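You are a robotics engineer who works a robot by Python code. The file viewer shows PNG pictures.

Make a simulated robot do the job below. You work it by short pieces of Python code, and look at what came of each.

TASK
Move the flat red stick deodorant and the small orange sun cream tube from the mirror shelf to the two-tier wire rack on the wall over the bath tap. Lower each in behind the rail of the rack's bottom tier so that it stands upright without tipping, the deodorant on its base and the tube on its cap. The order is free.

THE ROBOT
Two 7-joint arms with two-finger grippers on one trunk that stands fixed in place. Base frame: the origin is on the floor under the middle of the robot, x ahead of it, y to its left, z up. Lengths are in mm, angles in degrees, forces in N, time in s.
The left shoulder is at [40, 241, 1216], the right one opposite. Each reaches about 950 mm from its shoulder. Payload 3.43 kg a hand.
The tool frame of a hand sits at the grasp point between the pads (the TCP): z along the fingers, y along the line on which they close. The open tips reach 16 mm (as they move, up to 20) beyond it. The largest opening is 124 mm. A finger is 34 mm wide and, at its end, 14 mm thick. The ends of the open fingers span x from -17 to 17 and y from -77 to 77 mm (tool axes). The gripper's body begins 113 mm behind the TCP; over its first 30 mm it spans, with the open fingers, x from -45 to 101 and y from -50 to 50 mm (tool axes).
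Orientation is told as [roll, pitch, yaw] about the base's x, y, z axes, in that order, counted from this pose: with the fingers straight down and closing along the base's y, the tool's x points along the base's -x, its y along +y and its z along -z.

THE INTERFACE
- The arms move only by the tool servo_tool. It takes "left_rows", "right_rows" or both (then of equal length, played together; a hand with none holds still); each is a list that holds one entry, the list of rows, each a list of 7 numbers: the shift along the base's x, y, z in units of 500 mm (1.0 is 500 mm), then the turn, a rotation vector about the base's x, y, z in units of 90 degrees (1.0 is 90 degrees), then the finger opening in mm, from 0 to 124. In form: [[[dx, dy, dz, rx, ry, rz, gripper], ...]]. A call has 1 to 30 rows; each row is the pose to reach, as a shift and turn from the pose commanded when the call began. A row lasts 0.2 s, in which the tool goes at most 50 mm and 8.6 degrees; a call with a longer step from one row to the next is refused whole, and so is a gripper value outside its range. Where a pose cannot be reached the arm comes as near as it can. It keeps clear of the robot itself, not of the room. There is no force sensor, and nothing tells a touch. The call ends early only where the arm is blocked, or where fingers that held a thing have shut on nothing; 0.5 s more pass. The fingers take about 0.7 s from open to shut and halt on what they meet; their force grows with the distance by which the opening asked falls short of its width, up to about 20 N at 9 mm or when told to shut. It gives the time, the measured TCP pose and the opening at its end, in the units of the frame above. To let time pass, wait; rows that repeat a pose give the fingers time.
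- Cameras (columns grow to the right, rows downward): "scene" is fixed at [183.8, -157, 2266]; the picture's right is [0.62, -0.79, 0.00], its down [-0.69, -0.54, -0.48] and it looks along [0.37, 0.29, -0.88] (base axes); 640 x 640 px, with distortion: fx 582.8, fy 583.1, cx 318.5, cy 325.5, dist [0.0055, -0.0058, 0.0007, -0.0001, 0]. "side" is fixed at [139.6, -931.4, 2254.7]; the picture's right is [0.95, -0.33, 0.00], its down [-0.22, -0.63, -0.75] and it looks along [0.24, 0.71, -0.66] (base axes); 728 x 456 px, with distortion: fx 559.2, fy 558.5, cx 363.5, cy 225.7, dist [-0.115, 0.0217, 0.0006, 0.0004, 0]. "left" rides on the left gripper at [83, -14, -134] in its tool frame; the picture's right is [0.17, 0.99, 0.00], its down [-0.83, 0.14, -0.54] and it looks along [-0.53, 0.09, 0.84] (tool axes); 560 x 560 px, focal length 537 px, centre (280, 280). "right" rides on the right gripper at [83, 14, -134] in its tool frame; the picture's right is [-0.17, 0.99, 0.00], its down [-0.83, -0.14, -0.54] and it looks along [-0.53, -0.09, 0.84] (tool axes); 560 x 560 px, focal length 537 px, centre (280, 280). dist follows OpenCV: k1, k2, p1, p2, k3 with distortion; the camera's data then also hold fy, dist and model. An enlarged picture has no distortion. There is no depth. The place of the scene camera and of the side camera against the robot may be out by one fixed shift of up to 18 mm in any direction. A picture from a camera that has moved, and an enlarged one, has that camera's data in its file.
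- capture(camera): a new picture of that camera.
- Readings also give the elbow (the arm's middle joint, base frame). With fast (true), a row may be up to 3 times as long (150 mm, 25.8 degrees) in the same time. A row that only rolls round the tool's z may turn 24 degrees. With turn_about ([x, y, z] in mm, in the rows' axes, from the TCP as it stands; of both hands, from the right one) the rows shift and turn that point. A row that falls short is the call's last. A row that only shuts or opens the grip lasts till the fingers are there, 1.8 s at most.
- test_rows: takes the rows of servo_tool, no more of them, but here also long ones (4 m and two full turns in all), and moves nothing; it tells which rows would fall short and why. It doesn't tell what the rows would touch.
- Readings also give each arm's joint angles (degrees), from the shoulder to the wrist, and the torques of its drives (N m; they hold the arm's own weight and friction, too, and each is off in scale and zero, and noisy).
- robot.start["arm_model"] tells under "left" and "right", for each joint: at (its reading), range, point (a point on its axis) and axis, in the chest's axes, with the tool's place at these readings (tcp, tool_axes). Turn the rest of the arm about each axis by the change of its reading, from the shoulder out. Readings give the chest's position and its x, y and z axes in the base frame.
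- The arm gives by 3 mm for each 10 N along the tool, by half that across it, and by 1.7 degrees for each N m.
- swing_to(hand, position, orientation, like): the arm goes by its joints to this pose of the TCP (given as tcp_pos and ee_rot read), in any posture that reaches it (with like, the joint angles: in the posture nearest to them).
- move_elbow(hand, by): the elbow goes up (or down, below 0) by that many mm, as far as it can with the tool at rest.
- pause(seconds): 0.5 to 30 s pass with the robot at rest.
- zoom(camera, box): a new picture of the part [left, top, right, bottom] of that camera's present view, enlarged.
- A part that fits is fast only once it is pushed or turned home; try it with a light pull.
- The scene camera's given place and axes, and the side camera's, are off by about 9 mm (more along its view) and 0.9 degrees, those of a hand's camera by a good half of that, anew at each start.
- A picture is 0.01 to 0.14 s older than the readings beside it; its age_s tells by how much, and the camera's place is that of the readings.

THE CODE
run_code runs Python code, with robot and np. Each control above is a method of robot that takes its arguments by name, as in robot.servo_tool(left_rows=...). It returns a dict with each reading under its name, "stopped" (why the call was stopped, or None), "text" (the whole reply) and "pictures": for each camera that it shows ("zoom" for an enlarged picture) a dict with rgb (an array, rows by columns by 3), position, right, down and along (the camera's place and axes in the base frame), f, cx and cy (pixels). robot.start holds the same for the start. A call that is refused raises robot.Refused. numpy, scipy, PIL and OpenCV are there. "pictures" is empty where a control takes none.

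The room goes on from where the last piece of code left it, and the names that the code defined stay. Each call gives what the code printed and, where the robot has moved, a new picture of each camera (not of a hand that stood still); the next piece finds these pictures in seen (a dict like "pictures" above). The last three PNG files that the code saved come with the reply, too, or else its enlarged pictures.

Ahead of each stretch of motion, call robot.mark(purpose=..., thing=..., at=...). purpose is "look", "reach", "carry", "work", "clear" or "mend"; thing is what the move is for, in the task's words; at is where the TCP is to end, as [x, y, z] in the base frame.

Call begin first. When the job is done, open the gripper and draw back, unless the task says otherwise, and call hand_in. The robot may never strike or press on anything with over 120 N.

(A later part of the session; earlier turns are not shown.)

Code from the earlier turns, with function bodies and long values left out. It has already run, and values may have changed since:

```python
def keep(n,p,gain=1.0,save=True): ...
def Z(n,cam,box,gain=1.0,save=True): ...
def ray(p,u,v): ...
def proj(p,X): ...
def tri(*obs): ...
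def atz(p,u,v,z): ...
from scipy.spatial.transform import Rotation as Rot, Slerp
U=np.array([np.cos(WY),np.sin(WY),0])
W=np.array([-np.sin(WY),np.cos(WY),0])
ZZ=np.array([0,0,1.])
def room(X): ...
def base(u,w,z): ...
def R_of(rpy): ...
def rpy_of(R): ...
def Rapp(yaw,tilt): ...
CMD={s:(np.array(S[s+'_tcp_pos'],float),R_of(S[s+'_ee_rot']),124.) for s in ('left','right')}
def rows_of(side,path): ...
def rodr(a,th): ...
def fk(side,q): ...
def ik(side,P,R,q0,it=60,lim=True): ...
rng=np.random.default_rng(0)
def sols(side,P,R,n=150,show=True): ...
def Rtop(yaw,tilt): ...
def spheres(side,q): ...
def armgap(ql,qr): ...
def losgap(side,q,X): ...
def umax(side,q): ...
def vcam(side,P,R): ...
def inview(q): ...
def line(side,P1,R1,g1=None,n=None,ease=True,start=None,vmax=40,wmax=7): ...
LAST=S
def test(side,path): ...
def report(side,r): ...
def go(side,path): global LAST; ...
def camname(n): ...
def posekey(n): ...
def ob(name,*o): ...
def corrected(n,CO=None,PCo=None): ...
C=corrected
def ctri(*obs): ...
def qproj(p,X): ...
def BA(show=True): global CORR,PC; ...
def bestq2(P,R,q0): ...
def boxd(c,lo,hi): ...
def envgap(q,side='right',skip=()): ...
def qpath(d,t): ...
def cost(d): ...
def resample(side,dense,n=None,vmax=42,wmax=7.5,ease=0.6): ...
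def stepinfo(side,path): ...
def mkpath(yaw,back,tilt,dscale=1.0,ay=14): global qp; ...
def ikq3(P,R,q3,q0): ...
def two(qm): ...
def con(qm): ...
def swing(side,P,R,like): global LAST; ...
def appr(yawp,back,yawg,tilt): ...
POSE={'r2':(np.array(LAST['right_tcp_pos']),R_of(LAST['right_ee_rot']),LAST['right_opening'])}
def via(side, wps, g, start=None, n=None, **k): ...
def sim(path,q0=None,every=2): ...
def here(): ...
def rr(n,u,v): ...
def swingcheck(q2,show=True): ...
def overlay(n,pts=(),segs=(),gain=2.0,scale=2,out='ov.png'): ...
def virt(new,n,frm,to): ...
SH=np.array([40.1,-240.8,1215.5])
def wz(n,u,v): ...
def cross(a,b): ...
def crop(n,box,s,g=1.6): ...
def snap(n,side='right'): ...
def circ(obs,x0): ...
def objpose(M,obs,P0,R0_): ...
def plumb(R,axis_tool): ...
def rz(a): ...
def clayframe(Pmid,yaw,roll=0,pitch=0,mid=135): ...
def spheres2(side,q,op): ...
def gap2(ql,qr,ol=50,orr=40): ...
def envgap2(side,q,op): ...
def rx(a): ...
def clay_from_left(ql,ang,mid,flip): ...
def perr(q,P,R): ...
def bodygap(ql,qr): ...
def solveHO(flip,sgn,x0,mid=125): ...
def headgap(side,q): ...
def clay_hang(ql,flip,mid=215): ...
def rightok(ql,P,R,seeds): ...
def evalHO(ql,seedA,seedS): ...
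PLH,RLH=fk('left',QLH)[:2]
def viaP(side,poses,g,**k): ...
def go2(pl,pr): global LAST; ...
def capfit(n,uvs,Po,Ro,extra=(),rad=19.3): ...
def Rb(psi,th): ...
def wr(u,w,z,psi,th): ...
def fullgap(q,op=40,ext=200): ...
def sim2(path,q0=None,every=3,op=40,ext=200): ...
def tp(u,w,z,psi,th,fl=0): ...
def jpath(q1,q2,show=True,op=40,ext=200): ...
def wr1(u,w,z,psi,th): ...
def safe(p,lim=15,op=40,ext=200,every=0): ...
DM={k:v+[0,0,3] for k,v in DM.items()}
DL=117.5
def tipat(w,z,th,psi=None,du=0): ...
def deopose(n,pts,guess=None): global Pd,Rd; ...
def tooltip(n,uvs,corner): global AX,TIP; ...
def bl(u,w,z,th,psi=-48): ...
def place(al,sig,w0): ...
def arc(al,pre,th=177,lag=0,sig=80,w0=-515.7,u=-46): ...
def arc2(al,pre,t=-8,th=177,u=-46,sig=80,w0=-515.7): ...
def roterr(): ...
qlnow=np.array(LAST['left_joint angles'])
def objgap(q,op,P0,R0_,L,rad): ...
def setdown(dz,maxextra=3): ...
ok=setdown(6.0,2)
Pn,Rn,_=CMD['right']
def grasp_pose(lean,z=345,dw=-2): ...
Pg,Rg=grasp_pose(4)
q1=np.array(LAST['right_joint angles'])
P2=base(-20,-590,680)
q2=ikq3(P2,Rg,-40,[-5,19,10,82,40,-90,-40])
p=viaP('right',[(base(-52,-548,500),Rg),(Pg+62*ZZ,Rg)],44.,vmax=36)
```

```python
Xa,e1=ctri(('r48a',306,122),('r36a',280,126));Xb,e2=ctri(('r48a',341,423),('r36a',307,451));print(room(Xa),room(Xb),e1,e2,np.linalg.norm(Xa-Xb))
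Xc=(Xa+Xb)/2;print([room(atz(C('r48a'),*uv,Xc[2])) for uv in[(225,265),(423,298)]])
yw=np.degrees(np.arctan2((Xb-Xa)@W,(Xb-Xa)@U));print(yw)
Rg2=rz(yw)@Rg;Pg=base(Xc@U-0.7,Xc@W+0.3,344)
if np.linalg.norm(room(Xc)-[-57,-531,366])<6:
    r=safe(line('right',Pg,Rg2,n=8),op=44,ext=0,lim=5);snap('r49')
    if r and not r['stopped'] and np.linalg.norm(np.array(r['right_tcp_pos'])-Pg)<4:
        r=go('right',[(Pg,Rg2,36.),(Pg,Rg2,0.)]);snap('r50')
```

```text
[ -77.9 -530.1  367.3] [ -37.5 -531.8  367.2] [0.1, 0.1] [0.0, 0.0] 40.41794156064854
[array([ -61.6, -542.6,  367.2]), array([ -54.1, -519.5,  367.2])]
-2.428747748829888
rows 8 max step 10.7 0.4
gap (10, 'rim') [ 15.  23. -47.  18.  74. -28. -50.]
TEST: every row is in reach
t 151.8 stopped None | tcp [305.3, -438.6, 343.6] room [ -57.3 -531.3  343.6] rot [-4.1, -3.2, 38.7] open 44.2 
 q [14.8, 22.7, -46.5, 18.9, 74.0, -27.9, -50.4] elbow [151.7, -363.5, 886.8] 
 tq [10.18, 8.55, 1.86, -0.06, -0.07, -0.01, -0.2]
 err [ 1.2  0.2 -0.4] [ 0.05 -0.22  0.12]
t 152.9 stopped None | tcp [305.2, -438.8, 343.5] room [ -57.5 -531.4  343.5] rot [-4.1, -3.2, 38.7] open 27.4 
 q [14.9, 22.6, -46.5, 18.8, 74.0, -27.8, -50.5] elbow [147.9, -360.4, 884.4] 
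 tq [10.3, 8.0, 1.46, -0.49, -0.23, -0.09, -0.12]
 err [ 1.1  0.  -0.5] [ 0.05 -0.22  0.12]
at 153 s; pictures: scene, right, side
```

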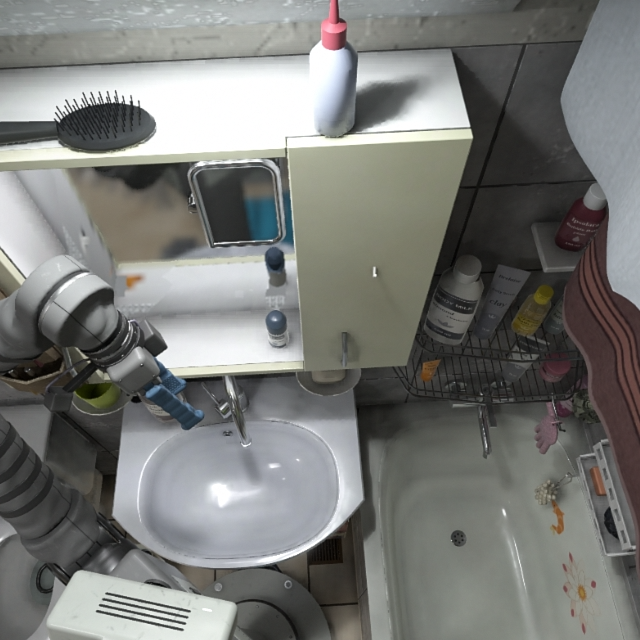

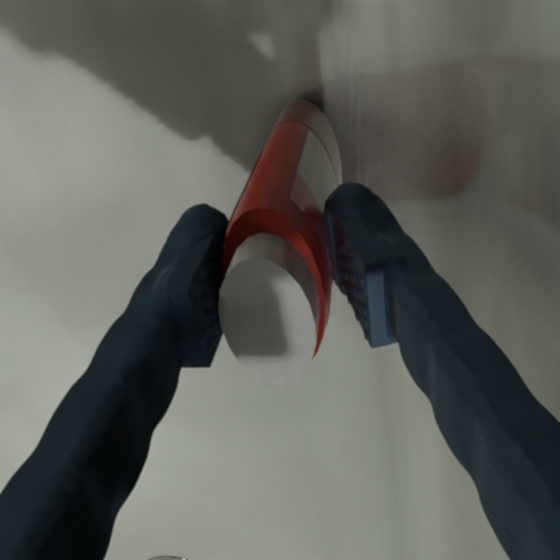

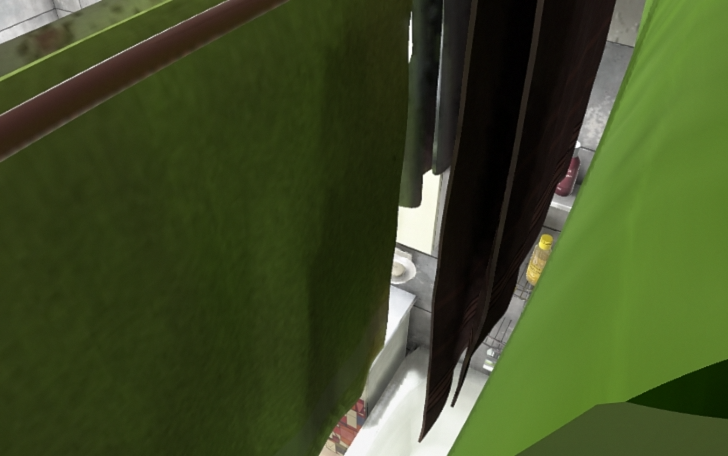

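```python
P,R,_=POSE['r50'];Pn,Rn,_=CMD['right']
# deodorant frame now: origin base centre, z toward the cap (down), x inward normal of the label on the wall side
Rd=np.c_[-(rz(yw)@W),np.cross(-ZZ,-(rz(yw)@W)),-ZZ];Pd=Xc.copy();DAX=(R.T@(Pd-P),R.T@Rd);print(np.round(DAX[0],1),np.round(DAX[1],2))
pA=viaP('right',[(base(-56,-538,380),Rn),(base(-30,-560,600),Rn),(base(90,-480,860),Rb(126,180)),(base(210,-330,1050),Rb(118,178)),(base(300,-150,1060),Rb(110,165))],0.,vmax=40);stepinfo('right',pA);q,m=sim2(pA,every=4,op=28,ext=100);print(m)
RL2=RLH@rz(90);qL2,e_=ik('left',PLH,RL2,qlnow+[0,0,0,0,0,0,-90]);print(np.round(qL2),e_,umax('left',qL2),room(RL2[:,0]*100))
RdH=np.c_[RL2[:,1],np.cross(-RL2[:,2],RL2[:,1]),-RL2[:,2]]
if (RdH@DAX[1].T)[:,0]@U>0: RdH=RdH@rz(180)
PdH=PLH-RdH[:,2]*(DL-20);RA4=RdH@DAX[1].T;PA4=PdH-RA4@DAX[0];print(room(PA4),room(RA4[:,0]*100))
save=CMD['right'];CMD['right']=pA[-1]
pB=viaP('right',[(base(335,-80,1110),Rb(106,120)),(base(340,-70,1220),Rb(106,70)),(base(330,-90,1310),Rb(110,20)),(PA4-60*RdH[:,2],RA4)],0.,vmax=40,wmax=7.6);stepinfo('right',pB);CMD['right']=save
print(sim2(pB+[(PA4,RA4,0.)],q,every=4,op=28,ext=100)[1])
```

```text
[ -1.5  -2.2 -23.2] [[ 0.    1.    0.06]
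 [-1.   -0.    0.07]
 [ 0.07 -0.06  1.  ]]
rows 29 max step 38.6 3.4
0 tip [ -53. -540.  256.] [ 13.  28. -52.  30.  68. -30. -35.] 0.0 (13, 'rim') elb [-157. -381.  893.]
4 tip [ -40. -560.  395.] [  7.  53. -53.  78.  59. -51.   3.] 0.0 (63, 'rim') elb [-274. -447.  977.]
8 tip [ -13. -563.  546.] [  9.  68. -49. 105.  70. -69.  18.] 0.0 (98, 'rim') elb [-310. -488. 1062.]
12 tip [  46. -518.  680.] [ 23.  69. -47. 122.  90. -98.  39.] 0.0 (100, 'rim') elb [-287. -513. 1085.]
16 tip [ 113. -457.  806.] [  49.   60.  -54.  130.  119. -126.   71.] 0.0 (102, 'basin2') elb [-205. -547. 1095.]
20 tip [ 177. -377.  922.] [  78.   46.  -67.  130.  143. -134.  101.] 0.0 (34, 'basin2') elb [ -85. -570. 1171.]
24 tip [ 256. -243.  958.] [  86.   25.  -71.  123.  142. -125.  119.] 0.0 (47, 'basin2') elb [  48. -530. 1202.]
28 tip [ 309. -126.  963.] [  82.   11.  -69.  118.  133. -118.  126.] 0.0 (53, 'basin') elb [ 118. -479. 1179.]
(13, 'rim')
[ -6. 144.  61.  81. -72. 138.  71.] 1.835914185637696e-05 453.5418145044104 [ 84.3  47.2 -25.6]
[ 329.7  -82.2 1438.8] [-83.7 -45.2  30.9]
rows 29 max step 25.5 7.4
0 tip [ 313. -118.  966.] [  81.   11.  -68.  119.  132. -117.  125.] 0.0 (55, 'basin') elb [ 117. -479. 1170.]
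4 tip [ 356.  -32. 1015.] [  61.   10.  -53.  123.  117. -104.  116.] 0.0 (20, 'tap') elb [  93. -454. 1056.]
8 tip [ 378.   11. 1107.] [ 39.   6. -39. 126. 108. -90.  99.] 0.0 (3, 'tap') elb [  49. -386.  947.]
12 tip [ 381.   18. 1226.] [ 22.  -5. -30. 125. 111. -78.  78.] 0.0 (40, 'basin') elb [  28. -277.  890.]
16 tip [ 367.   -7. 1323.] [  8. -20. -28. 118. 124. -73.  54.] 0.0 (-9, 'basin') elb [  19. -151.  884.]
20 tip [ 342.  -59. 1408.] [  7. -23. -38. 111. 152. -57.  22.] 0.0 (-17, 'basin') elb [  28. -130.  892.]
24 tip [ 339.  -65. 1456.] [ 18. -18. -42. 116. 155. -40.  44.] 0.0 (-13, 'basin') elb [  55. -194.  897.]
28 tip [ 336.  -62. 1474.] [ 27. -13. -44. 116. 162. -34.  60.] 0.0 (0, 'basin') elb [  73. -248.  910.]
29 tip [ 343.  -44. 1530.] [ 34. -17. -44. 116. 159. -25.  59.] 0.0 (4, 'basin') elb [ 116. -249.  944.]
(-17, 'basin')
at 153 s; pictures: none, as the robot has not moved
```

```python
robot.mark(purpose='mend',thing='flat red stick deodorant (lift it out of the bath and regrip it from the side)',at=PA4.tolist())
r=safe(viaP('right',[(base(-56,-538,380),Rn),(base(-40,-560,560),Rn),wr1(30,-500,915,-42,155)],0.,vmax=36,wmax=6),op=28,ext=100,lim=8);snap('r51')
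if r and not r['stopped'] and r['right_opening']>26:
    r=safe(viaP('right',[wr1(120,-415,985,-42,95),wr1(170,-365,1020,-55,45),wr1(230,-295,1075,-75,5)],0.,vmax=38,wmax=6.8),op=28,ext=100)
if r and not r['stopped'] and r['right_opening']>26:
    p=viaP('right',[(PA4-62*RdH[:,2],RA4)],0.,vmax=36,wmax=6.8);stepinfo('right',p);q,m=sim2(p+[(PA4,RA4,0.)],every=0,op=28,ext=100);print(np.round(q),m)
    pl=line('left',CMD['left'][0],RL2,n=len(p));t=robot.test_rows(left_rows=[rows_of('left',pl)],right_rows=[rows_of('right',p)]);print(t['text'])
    if 'every row' in t['text'] and m[0]>10:
        r=go2(pl,p);snap('r52');snap('l14','left');qlnow=np.array(r['left_joint angles']);Z('z25','scene',[175,395,275,495],1.2)
```

```text
rows 14 max step 33.0 5.5
gap (12, 'rim') [ 13.  62. -49. 111.  49. -86.  28.]
TEST: every row is in reach
t 156.2 stopped None | tcp [426.6, -427.4, 693.1] room [  41.6 -602.4  693.1] rot [-25.1, -0.2, 48.0] open 27.4 
 q [11.2, 60.9, -45.8, 111.2, 49.1, -86.7, 26.6] elbow [101.3, -550.7, 1025.2] 
 tq [10.87, 13.5, 7.68, 3.26, -0.96, -0.37, -0.1]
 err [-1.  -0.4  0.1] [ 0.08 -0.21 -0.  ]
rows 26 max step 37.5 6.7
gap (40, 'basin2') [  85.   29. -110.  122.  -48. -145.  -24.]
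TEST: every row is in reach
t 162.0 stopped None | tcp [371.2, -91.8, 1318.6] room [ 219.9 -312.8 1318.6] rot [-174.9, 0.0, 15.1] open 27.4 
 q [82.1, 29.1, -106.7, 122.1, -53.1, -138.9, -27.6] elbow [369.2, -392.0, 1159.3] 
 tq [19.12, -0.5, 8.02, 1.21, -0.31, 0.0, -0.1]
 err [-1.4  0.6 -0.5] [0.1  0.03 0.1 ]
rows 12 max step 25.0 6.4
[ 108.    6. -105.  116.  -50. -103.   -1.] (57, 'tap')
every row is in reach
t 165.0 stopped None | tcp [294.5, 177.1, 1508.0] room [ 338.5  -59.6 1508. ] rot [11.8, -14.8, -109.7] open 50.2 
 q [-11.5, 142.3, 70.5, 81.0, -79.0, 141.4, 73.7] elbow [112.4, 442.2, 1512.8] 
 tq [9.55, 6.6, 5.25, -5.34, -0.05, 0.01, 0.02]
 err [ 0.2 -0.1 -0.8] [ 0.04 -0.01  0.04]
t 165.0 stopped None | tcp [309.0, 135.0, 1380.1] room [ 321.8 -100.8 1380.1] rot [164.0, 18.0, 69.4] open 27.4 
 q [102.4, 7.6, -111.2, 116.2, -55.2, -108.0, 0.1] elbow [403.5, -261.5, 1282.2] 
 tq [19.52, 0.89, 8.57, -1.68, -0.21, -0.38, -0.1]
 err [-0.5 -0.3 -0.1] [0.   0.03 0.04]
at 165 s; pictures: scene, right, left, side, z25.png
```

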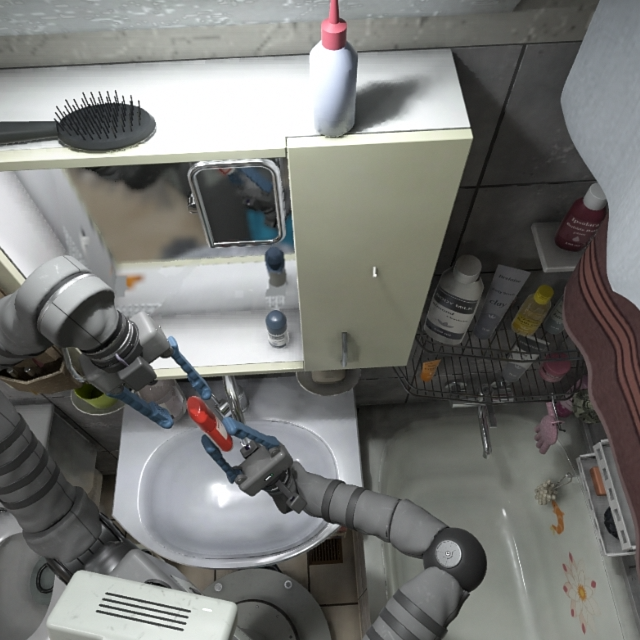

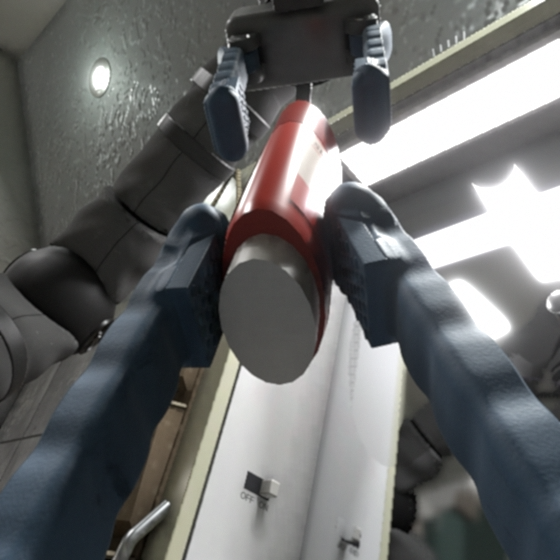

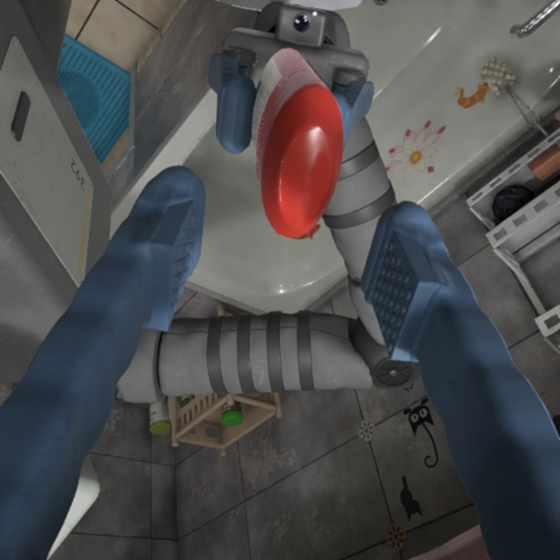

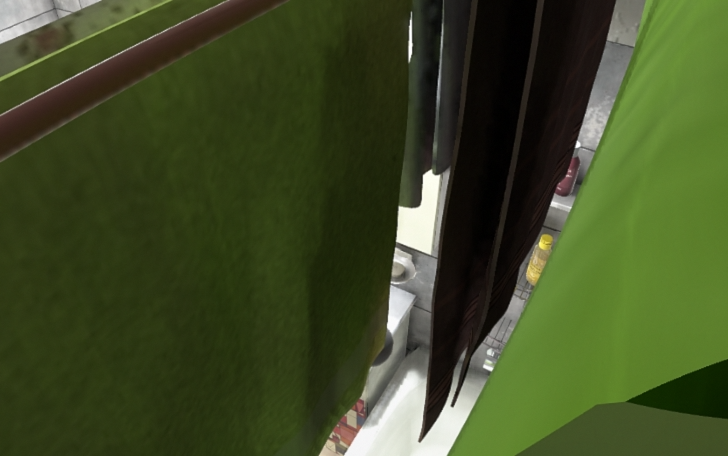

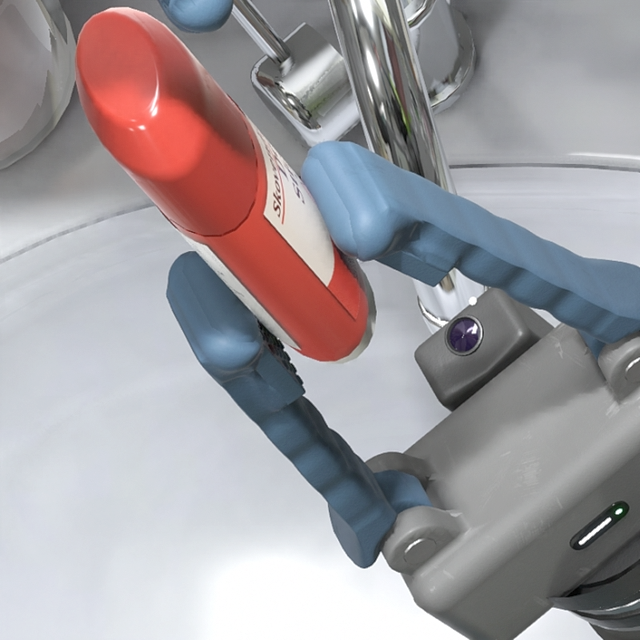

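```python
PL_,RL_,_=POSE['l14'];P,R,_=POSE['r52'];top=P+R@(DAX[0]+DAX[1][:,2]*DL)
X,e=ctri(('l14',309,168),('z25',118,65));print(np.round(RL_.T@(X-PL_),1),e,np.round(RL_.T@(top-PL_),1))
c,d=ray(C('l14'),309,168);c=RL_.T@(c-PL_);d=RL_.T@d;zt=(RL_.T@(top-PL_))[2];o=c+d*(zt-c[2])/d[2];print(np.round(o,1))
if np.hypot(o[0],o[1])<8:
    P1=CMD['right'][0]+RL_@[-o[0]*0.5,-o[1],-(zt+19)]
    r=go('right',line('right',P1,CMD['right'][1],n=4));snap('l15','left')
    r=go('left',[(CMD['left'][0],CMD['left'][1],0.)]);snap('l16','left');snap('r53')
P,R,_=POSE['r53'];PdH,RdH=P+R@DAX[0],R@DAX[1]
```

```text
[12.9  5.7 41.5] [0.3, 0.3] [ 1.5 -1.9 42.5]
[12.6  6.1 42.5]
Traceback (most recent call last):
  File "code109", line 9, in <module>
    P,R,_=POSE['r53'];PdH,RdH=P+R@DAX[0],R@DAX[1]
          ~~~~^^^^^^^
KeyError: 'r53'
at 165 s; pictures: none, as the robot has not moved
```

```python
Z('r52a','right',[130,90,430,390],1.3);Z('l14a','left',[200,40,400,240],1.3)
P,R,_=POSE['r52'];Po,Ro=P+R@DAX[0],R@DAX[1]
DM.update({'dL':np.array([0,20.2,0]),'dR':np.array([0,-20.2,0]),'top':np.array([0,0,DL])})
for k in('dL','dR','top','labTL','labBL'):print(k,np.round(proj(C('r52a'),Po+Ro@DM[k])),np.round(proj(C('z25'),Po+Ro@DM[k])))
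```

```text
dL [241. 319.] [372. 372.]
dR [291. 553.] [306. 257.]
top [303.  99.] [113. 120.]
labTL [313.  51.] [269. 254.]
labBL [324. 135.] [341. 301.]
at 165 s; pictures: r52a.png, l14a.png
```

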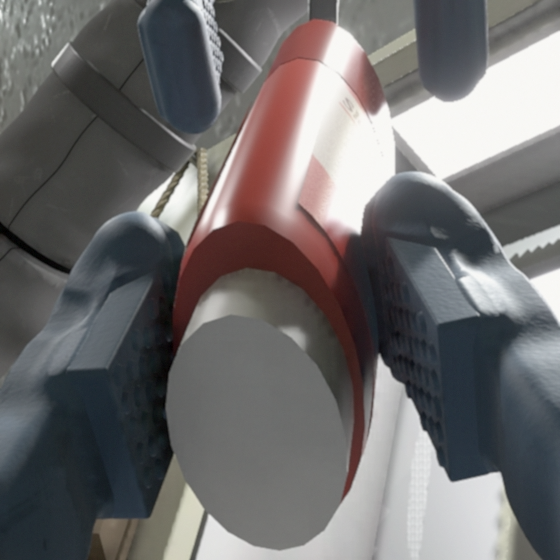

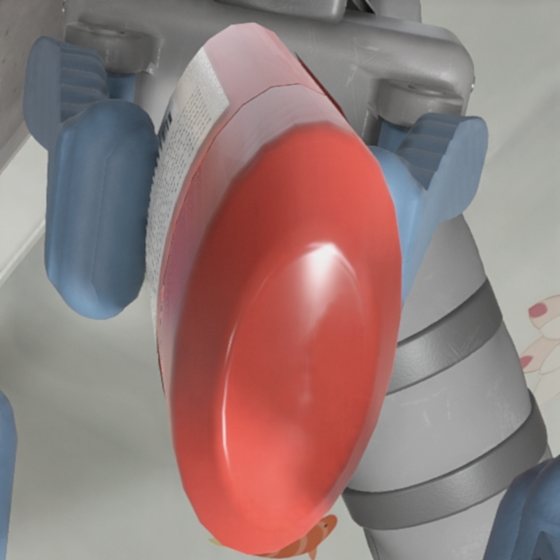

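```python
DM.update({'clL':np.array([0,27.4,79.]),'clR':np.array([0,-27.4,79.])})
Po,Ro=objpose(DM,[('r52a','dL',(232,315)),('r52a','dR',(280,550)),('r52a','clL',(302,57)),('l14a','clR',(283,85)),('l14a','top',(300,375)),('z25','top',(118,65)),('z25','labTL',(264,213)),('r52a','labBL',(313,155))],Po,Ro)
DAX=(R.T@(Po-P),R.T@Ro);print(np.round(DAX[0],1),np.round(DAX[1][:,2],3),np.round(RL_.T@(Po+Ro[:,2]*DL-PL_),1))
RdH=np.c_[RL_[:,1],np.cross(-RL_[:,2],RL_[:,1]),-RL_[:,2]]
if RdH[:,0]@Ro[:,0]<0: RdH=RdH@rz(180)
PdH=PL_-RdH[:,2]*(DL-19);RA4=RdH@DAX[1].T;PA4=PdH-RA4@DAX[0];print(np.degrees(Rot.from_matrix(RA4@R.T).magnitude()),RL_.T@(PA4-P))
r=safe(viaP('right',[(PA4-RdH[:,2]*42,RA4),(PA4,RA4)],0.,vmax=18,wmax=4),op=28,ext=100);snap('l15','left')
overlay('l15',[PdH+RdH@DM[k] for k in('top','clR')],gain=1.2,scale=1)
```

```text
pose delta [-2.41  4.1   2.4  -1.79  5.36 -1.83] rms 5.61
[ -3.6  -4.9 -19.1] [-0.005  0.152  0.988] [11.1  4.9 39.3]
5.971646763344763 [ -4.61685476   2.9384267  -57.71143779]
rows 7 max step 14.5 2.9
gap (49, 'tap') [ 108.    6. -107.  111.  -55. -105.    3.]
TEST: every row is in reach
t 166.8 stopped None | tcp [303.1, 150.0, 1438.0] room [ 327.2  -85.6 1438. ] rot [159.6, 14.4, 69.7] open 27.4 
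 q [107.7, 6.0, -106.3, 111.6, -55.3, -105.0, 2.9] elbow [394.2, -253.0, 1321.8] 
 tq [19.42, 1.56, 9.37, -2.26, 0.17, -0.32, -0.22]
 err [0.3 1.3 1.6] [-0.1   0.17 -0.2 ]
at 167 s; pictures: scene, right, side, ov.png
```

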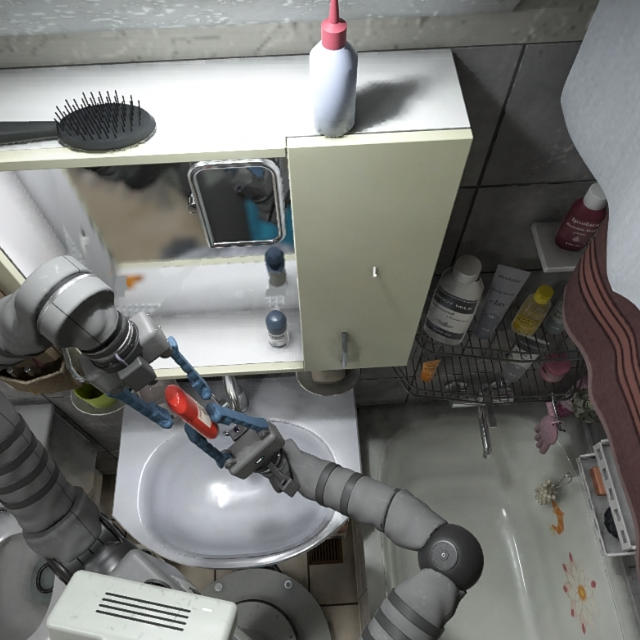

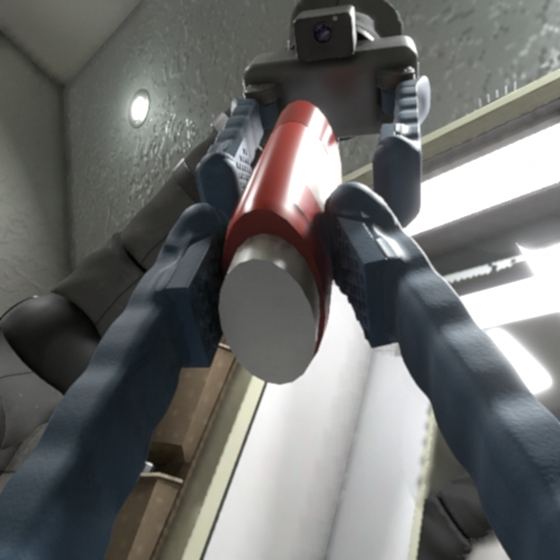

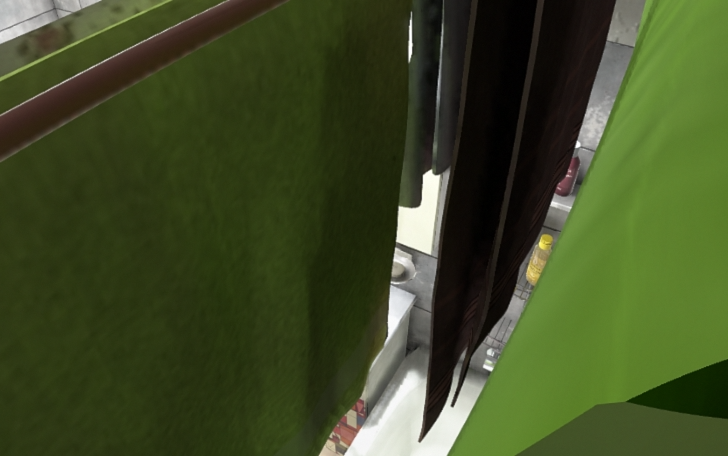

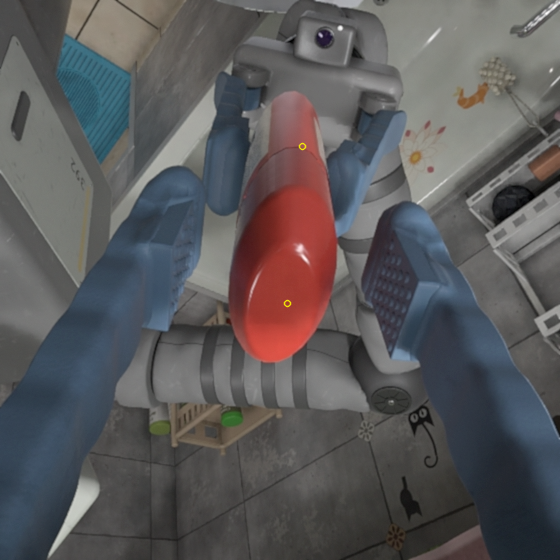

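```python
r=go('left',[(CMD['left'][0],CMD['left'][1],0.)]);snap('l16','left');snap('r53')
if 24<r['left_opening']<31:
    Pn,Rn,_=CMD['right'];r=go('right',[(Pn,Rn,56.)]);snap('l17','left');snap('r54');print(r['left_opening'])
qlnow=np.array(LAST['left_joint angles']);PL_,RL_,_=POSE['l17'];DLH=(RL_.T@(PdH-PL_),RL_.T@RdH)
Rrel=rz(-90)@Rtop(0,12);DS=(np.array([0,-9,51.]),Rrel)
for dyaw,dz,unt in[(0,0,0),(30,0,0),(30,-40,0.4),(20,-40,0.6),(30,-60,0.6),(40,-30,0.6)]:
    v=-RL_[:,2];Rl=Rot.from_rotvec(np.cross(v,ZZ)*unt).as_matrix()@RL_@rz(-dyaw);Pl=PL_+dz*ZZ+U*15*unt;ql,e1=ik('left',Pl,Rl,qlnow)
    Pd_,Rd_=Pl+Rl@DLH[0],Rl@DLH[1];PS,RS=Pd_+Rd_@DS[0],Rd_@DS[1]
    o=[]
    for back in(0,90):
        q=ikq3(PS-RS[:,2]*back,RS,-55,[110,30,-62,115,-80,58,-12]);o+=[np.round(q),round(headgap('right',q)),fullgap(q,56,0),round(bodygap(ql,q))]
    print(dyaw,dz,unt,'L',np.round(ql),round(e1,3),round(umax('left',ql)),*o)
```

```text
t 167.8 stopped None | tcp [294.2, 177.1, 1507.9] room [ 338.2  -59.4 1507.9] rot [11.9, -14.7, -109.9] open 24.3 
 q [-11.5, 142.3, 70.5, 81.1, -79.0, 141.4, 73.6] elbow [112.4, 442.2, 1512.8] 
 tq [8.19, 5.59, 5.34, -5.3, -0.22, -0.32, 0.13]
 err [-0.1 -0.1 -0.9] [ 0.1  -0.13 -0.13]
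t 168.6 stopped None | tcp [303.2, 150.1, 1438.1] room [ 327.3  -85.6 1438.1] rot [159.5, 14.0, 69.8] open 56.6 
 q [107.6, 5.9, -106.2, 111.2, -55.6, -105.1, 3.2] elbow [393.9, -250.0, 1318.4] 
 tq [19.39, 1.41, 8.39, -2.43, -0.05, -0.4, -0.18]
 err [0.4 1.4 1.7] [ 0.24 -0.06 -0.08]
23.7
0 0 0 L [-11. 143.  70.  81. -79. 142.  73.] 0.0 452 [ 123.   15.  -55.  111. -111.   80.   14.] -11 (61, 'green') 42 [131.  27. -55. 112. -95.  78.  10.] -42 (9, 'green') 111
30 0 0 L [-10. 143.  68.  81. -77. 141. 103.] 0.0 444 [115.  14. -55.  96. -77.  76. -24.] 98 (90, 'green') 42 [120.  22. -55.  91. -69.  84. -34.] 110 (39, 'green') 111
30 -40 0.4 L [-10. 143.  66.  87. -79. 141. 103.] 0.0 439 [106.  16. -55. 106. -80.  64. -17.] 104 (124, 'green') 42 [110.  27. -55. 104. -67.  69. -28.] 121 (69, 'green') 111
20 -40 0.6 L [-10. 146.  64.  85. -83. 146.  87.] 0.0 436 [106.  17. -55. 113. -95.  59.   3.] 67 (117, 'green') 42 [111.  31. -55. 115. -77.  58.  -7.] 74 (57, 'green') 111
30 -60 0.6 L [-11. 143.  65.  90. -80. 141. 103.] 0.0 436 [101.  16. -55. 110. -83.  59. -14.] 104 (148, 'green') 42 [105.  29. -55. 109. -67.  62. -25.] 124 (88, 'green') 111
40 -30 0.6 L [ -9. 147.  63.  83. -85. 149. 104.] 0.0 436 [104.  13. -55.  99. -68.  65. -33.] 122 (143, 'cab') 42 [106.  23. -55.  95. -59.  74. -44.] 140 (101, 'green') 111
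at 169 s; pictures: scene, right, left, side
```

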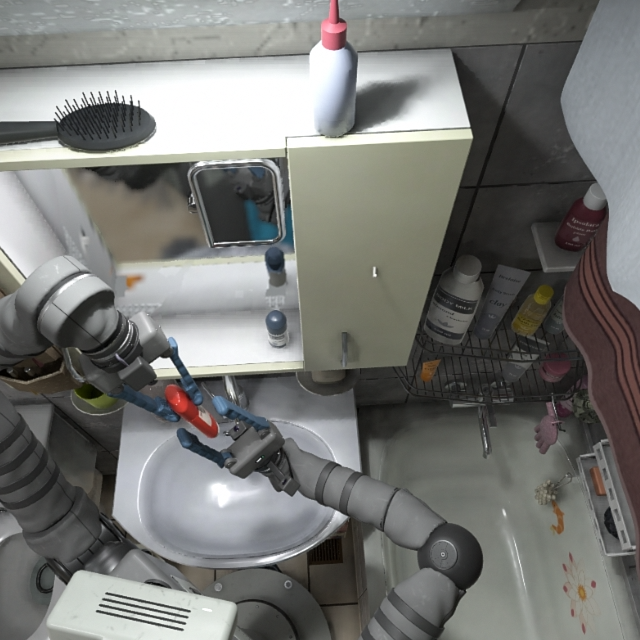

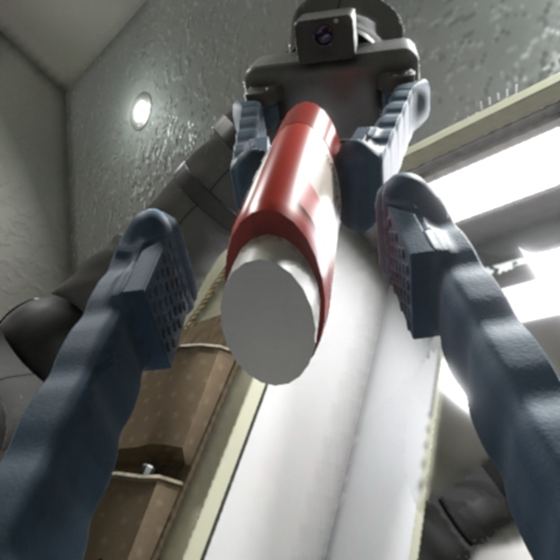

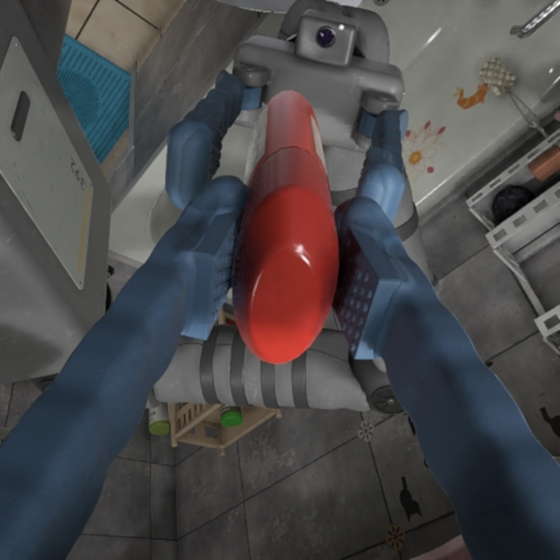

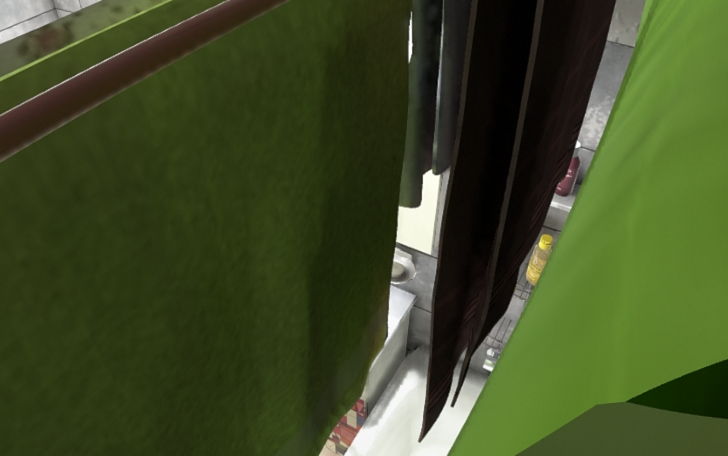

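```python
v=-RL_[:,2];Rl=Rot.from_rotvec(np.cross(v,ZZ)*0.6).as_matrix()@RL_@rz(-30);Pl=PL_-60*ZZ+U*9
Pd_,Rd_=Pl+Rl@DLH[0],Rl@DLH[1];PS,RS=Pd_+Rd_@DS[0],Rd_@DS[1]
robot.mark(purpose='mend',thing='flat red stick deodorant (regrip it from the side)',at=PS.tolist())
r=safe(viaP('right',[(Pn-RdH[:,2]*65,Rn),(base(305,-200,1335),Rn)],56.,vmax=32),op=56,ext=0)
q1=np.array(LAST['right_joint angles']);P2=PS-RS[:,2]*135;q2=ikq3(P2,RS,-58,[105,29,-55,109,-67,62,-25]);qs=[q1+(q2-q1)*t for t in np.linspace(0,1,21)]
g=(jpath(q1,q2,False,56,0)[0][0],round(min(objgap(q,56,PdH,RdH,DL,28) for q in qs)),round(min(bodygap(qlnow,q) for q in qs)),round(min(headgap('right',q) for q in qs)));print(np.round(q2),g)
if r and min(g)>20 and LAST['left_opening']>22:
    r=swing('right',P2,RS,q2)
    p=line('right',PS-RS[:,2]*80,RS,g1=48.,n=7);pl=line('left',Pl,Rl,n=7);t=robot.test_rows(left_rows=[rows_of('left',pl)],right_rows=[rows_of('right',p)]);print(t['text'])
    if 'every row' in t['text']: r=go2(pl,p);snap('r55');snap('l18','left');Z('z26','scene',[175,390,275,490],1.2)
```

```text
rows 8 max step 29.1 0.0
gap (47, 'tap') [  98.   20. -116.  111.  -68. -115.   17.]
TEST: every row is in reach
t 170.7 stopped None | tcp [360.0, 49.8, 1335.9] room [ 304.4 -198.6 1335.9] rot [159.4, 14.3, 69.7] open 56.6 
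 q [98.0, 19.5, -115.9, 111.4, -67.6, -114.7, 16.3] elbow [390.3, -337.6, 1252.9] 
 tq [19.79, 0.2, 9.09, -1.28, -0.05, -0.35, -0.1]
 err [-1.4  0.6  0.9] [-0.07 -0.05 -0.15]
[109.  36. -58. 108. -58.  64. -33.] (0, 11, 129, 114)
at 171 s; pictures: scene, right, side
```

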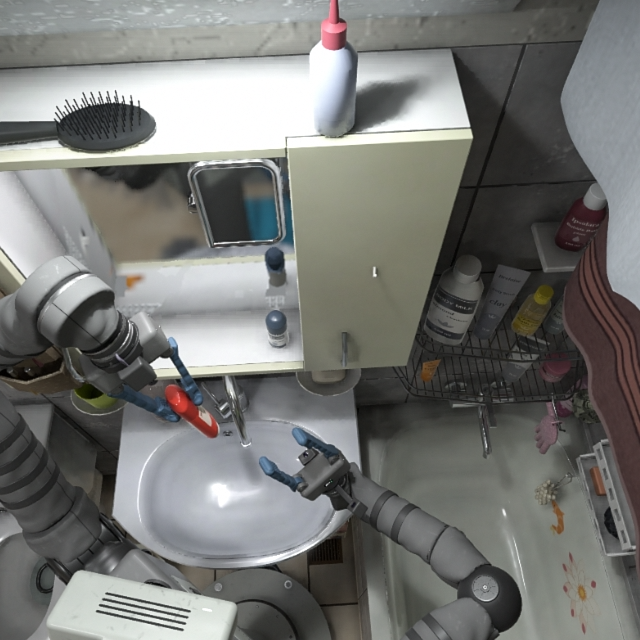

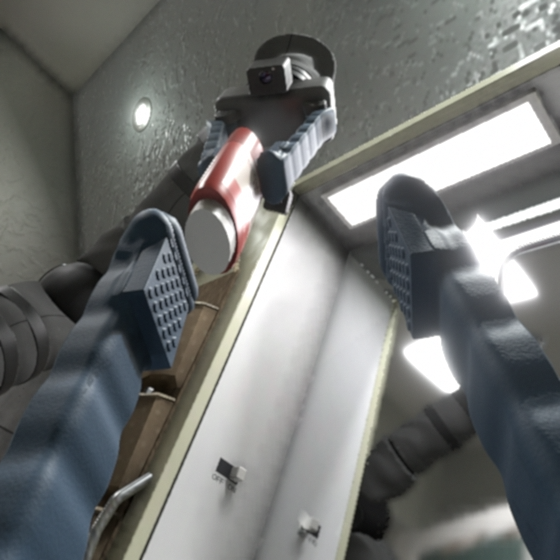

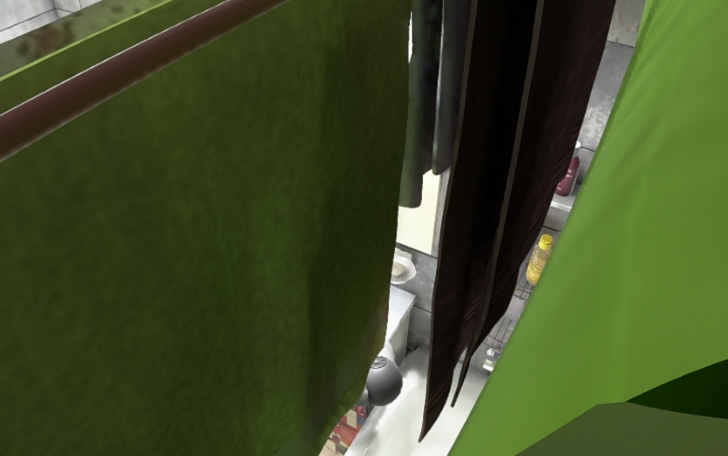

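```python
jpath(q1,q2,True,56,0)
Pn,Rn,_=CMD['right'];Ppre=PS-RS[:,2]*80
p=viaP('right',[(Ppre,RS)],48.,wmax=7);stepinfo('right',p);print(sim2(p,every=4,op=48,ext=0)[1]);test('right',p)
best=[]
for k in range(400):
    P2=Ppre+base(*rng.uniform([-80,-140,-160],[30,0,20]));R2=Rot.from_rotvec(rng.normal(0,12,3),degrees=True).as_matrix()@RS
    q2,e=ik('right',P2,R2,[109,36,-70+rng.uniform(-15,15),108,-70,55,-20])
    if e>1e-3 or q2[5]<25: continue
    qs=[q1+(q2-q1)*t for t in np.linspace(0,1,13)]
    g=min(min(fullgap(q,56,0)[0] for q in qs),min(objgap(q,56,PdH,RdH,DL,28) for q in qs),min(headgap('right',q) for q in qs)-20)
    if g>35: best.append((np.linalg.norm(P2-Ppre)+150*Rot.from_matrix(R2@RS.T).magnitude(),round(g),q2,P2,R2))
best.sort(key=lambda x:x[0])
for b_ in best[:3]:print(round(b_[0]),b_[1],np.round(b_[2]),room(b_[3]))
```

```text
tip [ 305. -199. 1336.] [  98.   20. -116.  111.  -68. -115.   16.] (129, 'handle') x.up 0.25
   tip [ 402. -200. 1396.] [ 100.   23. -104.  111.  -66.  -79.    6.] (60, 'handle') x.up 0.55
   tip [ 457. -198. 1430.] [102.  26. -93. 110. -64. -43.  -4.] (6, 'cab') x.up 0.8
   tip [ 457. -187. 1445.] [105.  29. -81. 109. -62.  -7. -14.] (9, 'cab') x.up 0.95
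   tip [ 399. -173. 1449.] [107.  32. -70. 109. -60.  28. -23.] (65, 'cab') x.up 1.0
   tip [ 286. -168. 1447.] [109.  36. -58. 108. -58.  64. -33.] (58, 'green') x.up 0.94
rows 16 max step 9.1 6.8
0 tip [ 305. -198. 1337.] [  99.   20. -117.  113.  -67. -113.   16.] 0.0 (130, 'handle') elb [  72. -514. 1259.]
4 tip [ 307. -177. 1362.] [ 120.   27. -127.  125.  -65.  -93.   18.] 0.0 (55, 'green') elb [   4. -515. 1368.]
8 tip [ 309. -156. 1388.] [ 146.   30. -136.  128.  -71.  -69.   35.] 0.0 (13, 'green') elb [ -83. -465. 1474.]
12 tip [ 310. -135. 1414.] [ 166.   24. -141.  119.  -94.  -59.   78.] 0.0 (104, 'green') elb [-133. -374. 1544.]
15 tip [ 312. -123. 1428.] [ 170.   20. -138.  110. -110.  -62.  104.] 0.0 (136, 'green') elb [-133. -342. 1558.]
(2, 'green')
TEST: every row is in reach
147 38 [108.  51. -62. 123. -56.  52. -41.] [ 250.6 -206.6 1404. ]
153 44 [ 90.  42. -56. 126. -66.  57. -39.] [ 262.6 -161.1 1310.3]
166 37 [115.  37. -73. 123. -63.  58. -18.] [ 267.1 -128.7 1316. ]
at 171 s; pictures: scene, side
```

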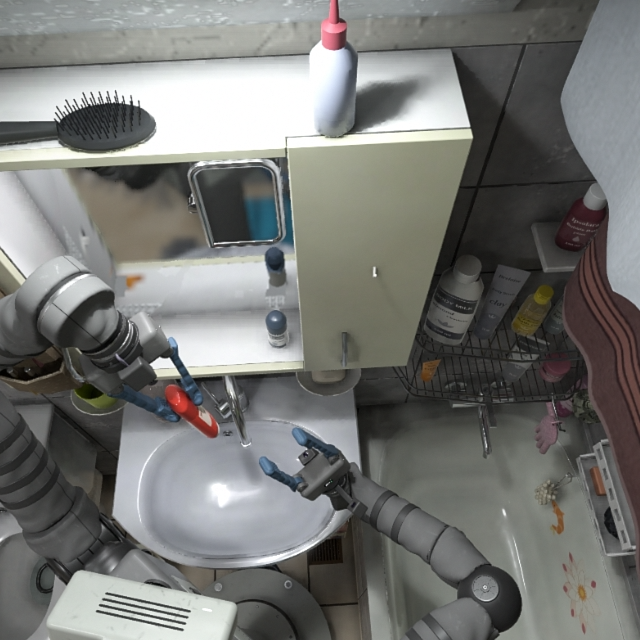

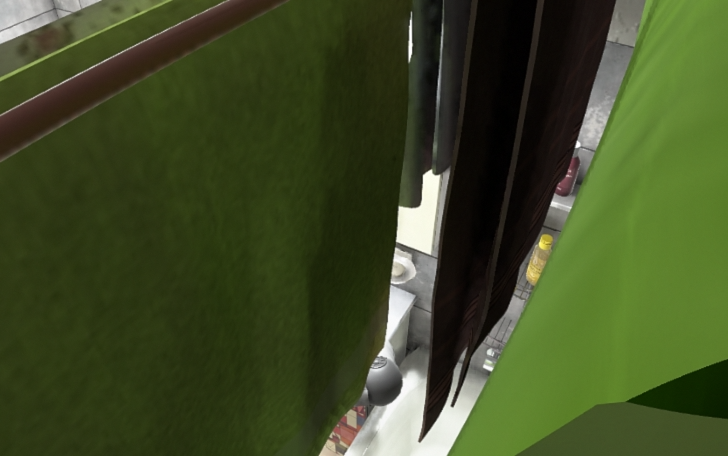

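```python
_,_,q2,P2,R2=best[1]
r=swing('right',P2,R2,q2)
p=line('right',Ppre,RS,g1=48.,n=7);pl=line('left',Pl,Rl,n=7);q,m=sim2(p,every=0,op=48,ext=0);print(np.round(q),m);t=robot.test_rows(left_rows=[rows_of('left',pl)],right_rows=[rows_of('right',p)]);print(t['text'])
if 'every row' in t['text'] and m[0]>20: r=go2(pl,p);snap('r55');snap('l18','left');Z('z26','scene',[175,390,275,490],1.2);Z('r55a','right',[150,0,430,280],1.3)
```

```text
t 174.8 stopped None | tcp [304.1, 49.9, 1310.5] room [ 262.2 -161.8 1310.5] rot [19.4, 68.3, -55.2] open 56.6 
 q [115.9, 47.8, -85.9, 126.3, -34.7, 42.1, -59.2] elbow [279.9, -492.1, 1336.0] 
 tq [14.8, -3.7, 8.0, -4.19, 0.37, -0.6, -0.25]
 err [ 0.2 -0.8  0.2] [-0.14 -0.1   0.05]
[128.  35. -85. 110. -30.  45. -46.] (10, 'green')
every row is in reach
at 175 s; pictures: scene, right, side
```

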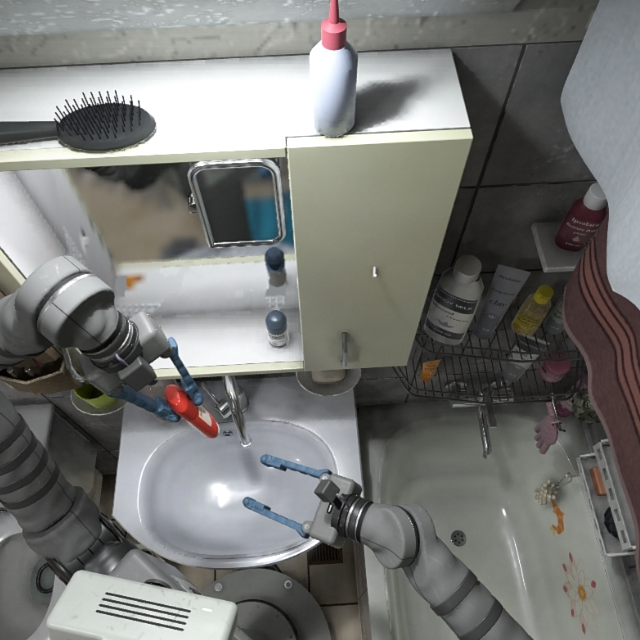

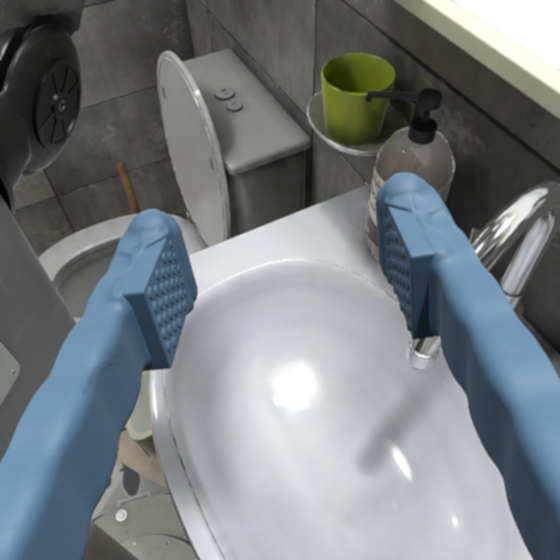

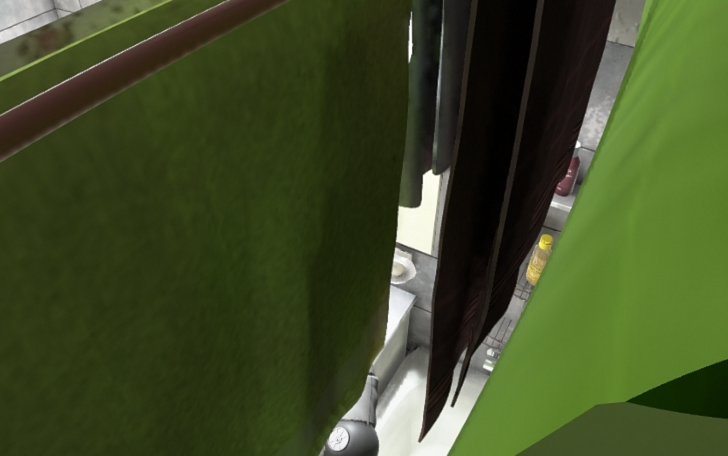

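```python
r=go2(pl,p);snap('r55');snap('l18','left');Z('z26','scene',[175,390,275,490],1.2);Z('r55a','right',[150,0,450,300],1.3)
qlnow=np.array(LAST['left_joint angles']);PL_,RL_,_=POSE['l18'];Po,Ro=PL_+RL_@DLH[0],RL_@DLH[1]
for k in('dL','top','clL','labTL','labBL','drop'):print(k,np.round(proj(C('r55a'),Po+Ro@DM[k])),np.round(proj(C('z26'),Po+Ro@DM[k])))
```

```text
t 176.7 stopped None | tcp [300.1, 183.4, 1450.3] room [ 346.8  -58.5 1450.3] rot [1.4, -7.7, -78.3] open 23.7 
 q [-10.7, 143.4, 64.8, 90.1, -80.1, 140.4, 102.9] elbow [107.6, 437.2, 1516.3] 
 tq [10.18, 5.57, 5.96, -5.82, 0.15, -0.17, 0.09]
 err [-0.4  0.8  0.6] [-0.04 -0.37 -0.02]
t 176.7 stopped None | tcp [315.8, 111.6, 1428.2] room [ 311.6 -123.  1428.2] rot [3.2, 70.2, -75.1] open 47.7 
 q [128.1, 34.9, -84.5, 109.5, -30.6, 45.3, -45.7] elbow [287.1, -422.5, 1412.8] 
 tq [16.27, -2.3, 7.78, -5.28, 0.17, -0.81, -0.12]
 err [-0.1  0.3 -0.2] [-0.16 -0.07  0.07]
dL [283. 576.] [276. 304.]
top [184.  -3.] [57. 97.]
clL [226. 295.] [205. 202.]
labTL [272. 308.] [220. 181.]
labBL [308. 453.] [265. 222.]
drop [323. 347.] [186. 154.]
at 177 s; pictures: scene, right, left, side, z26.png, r55a.png
```

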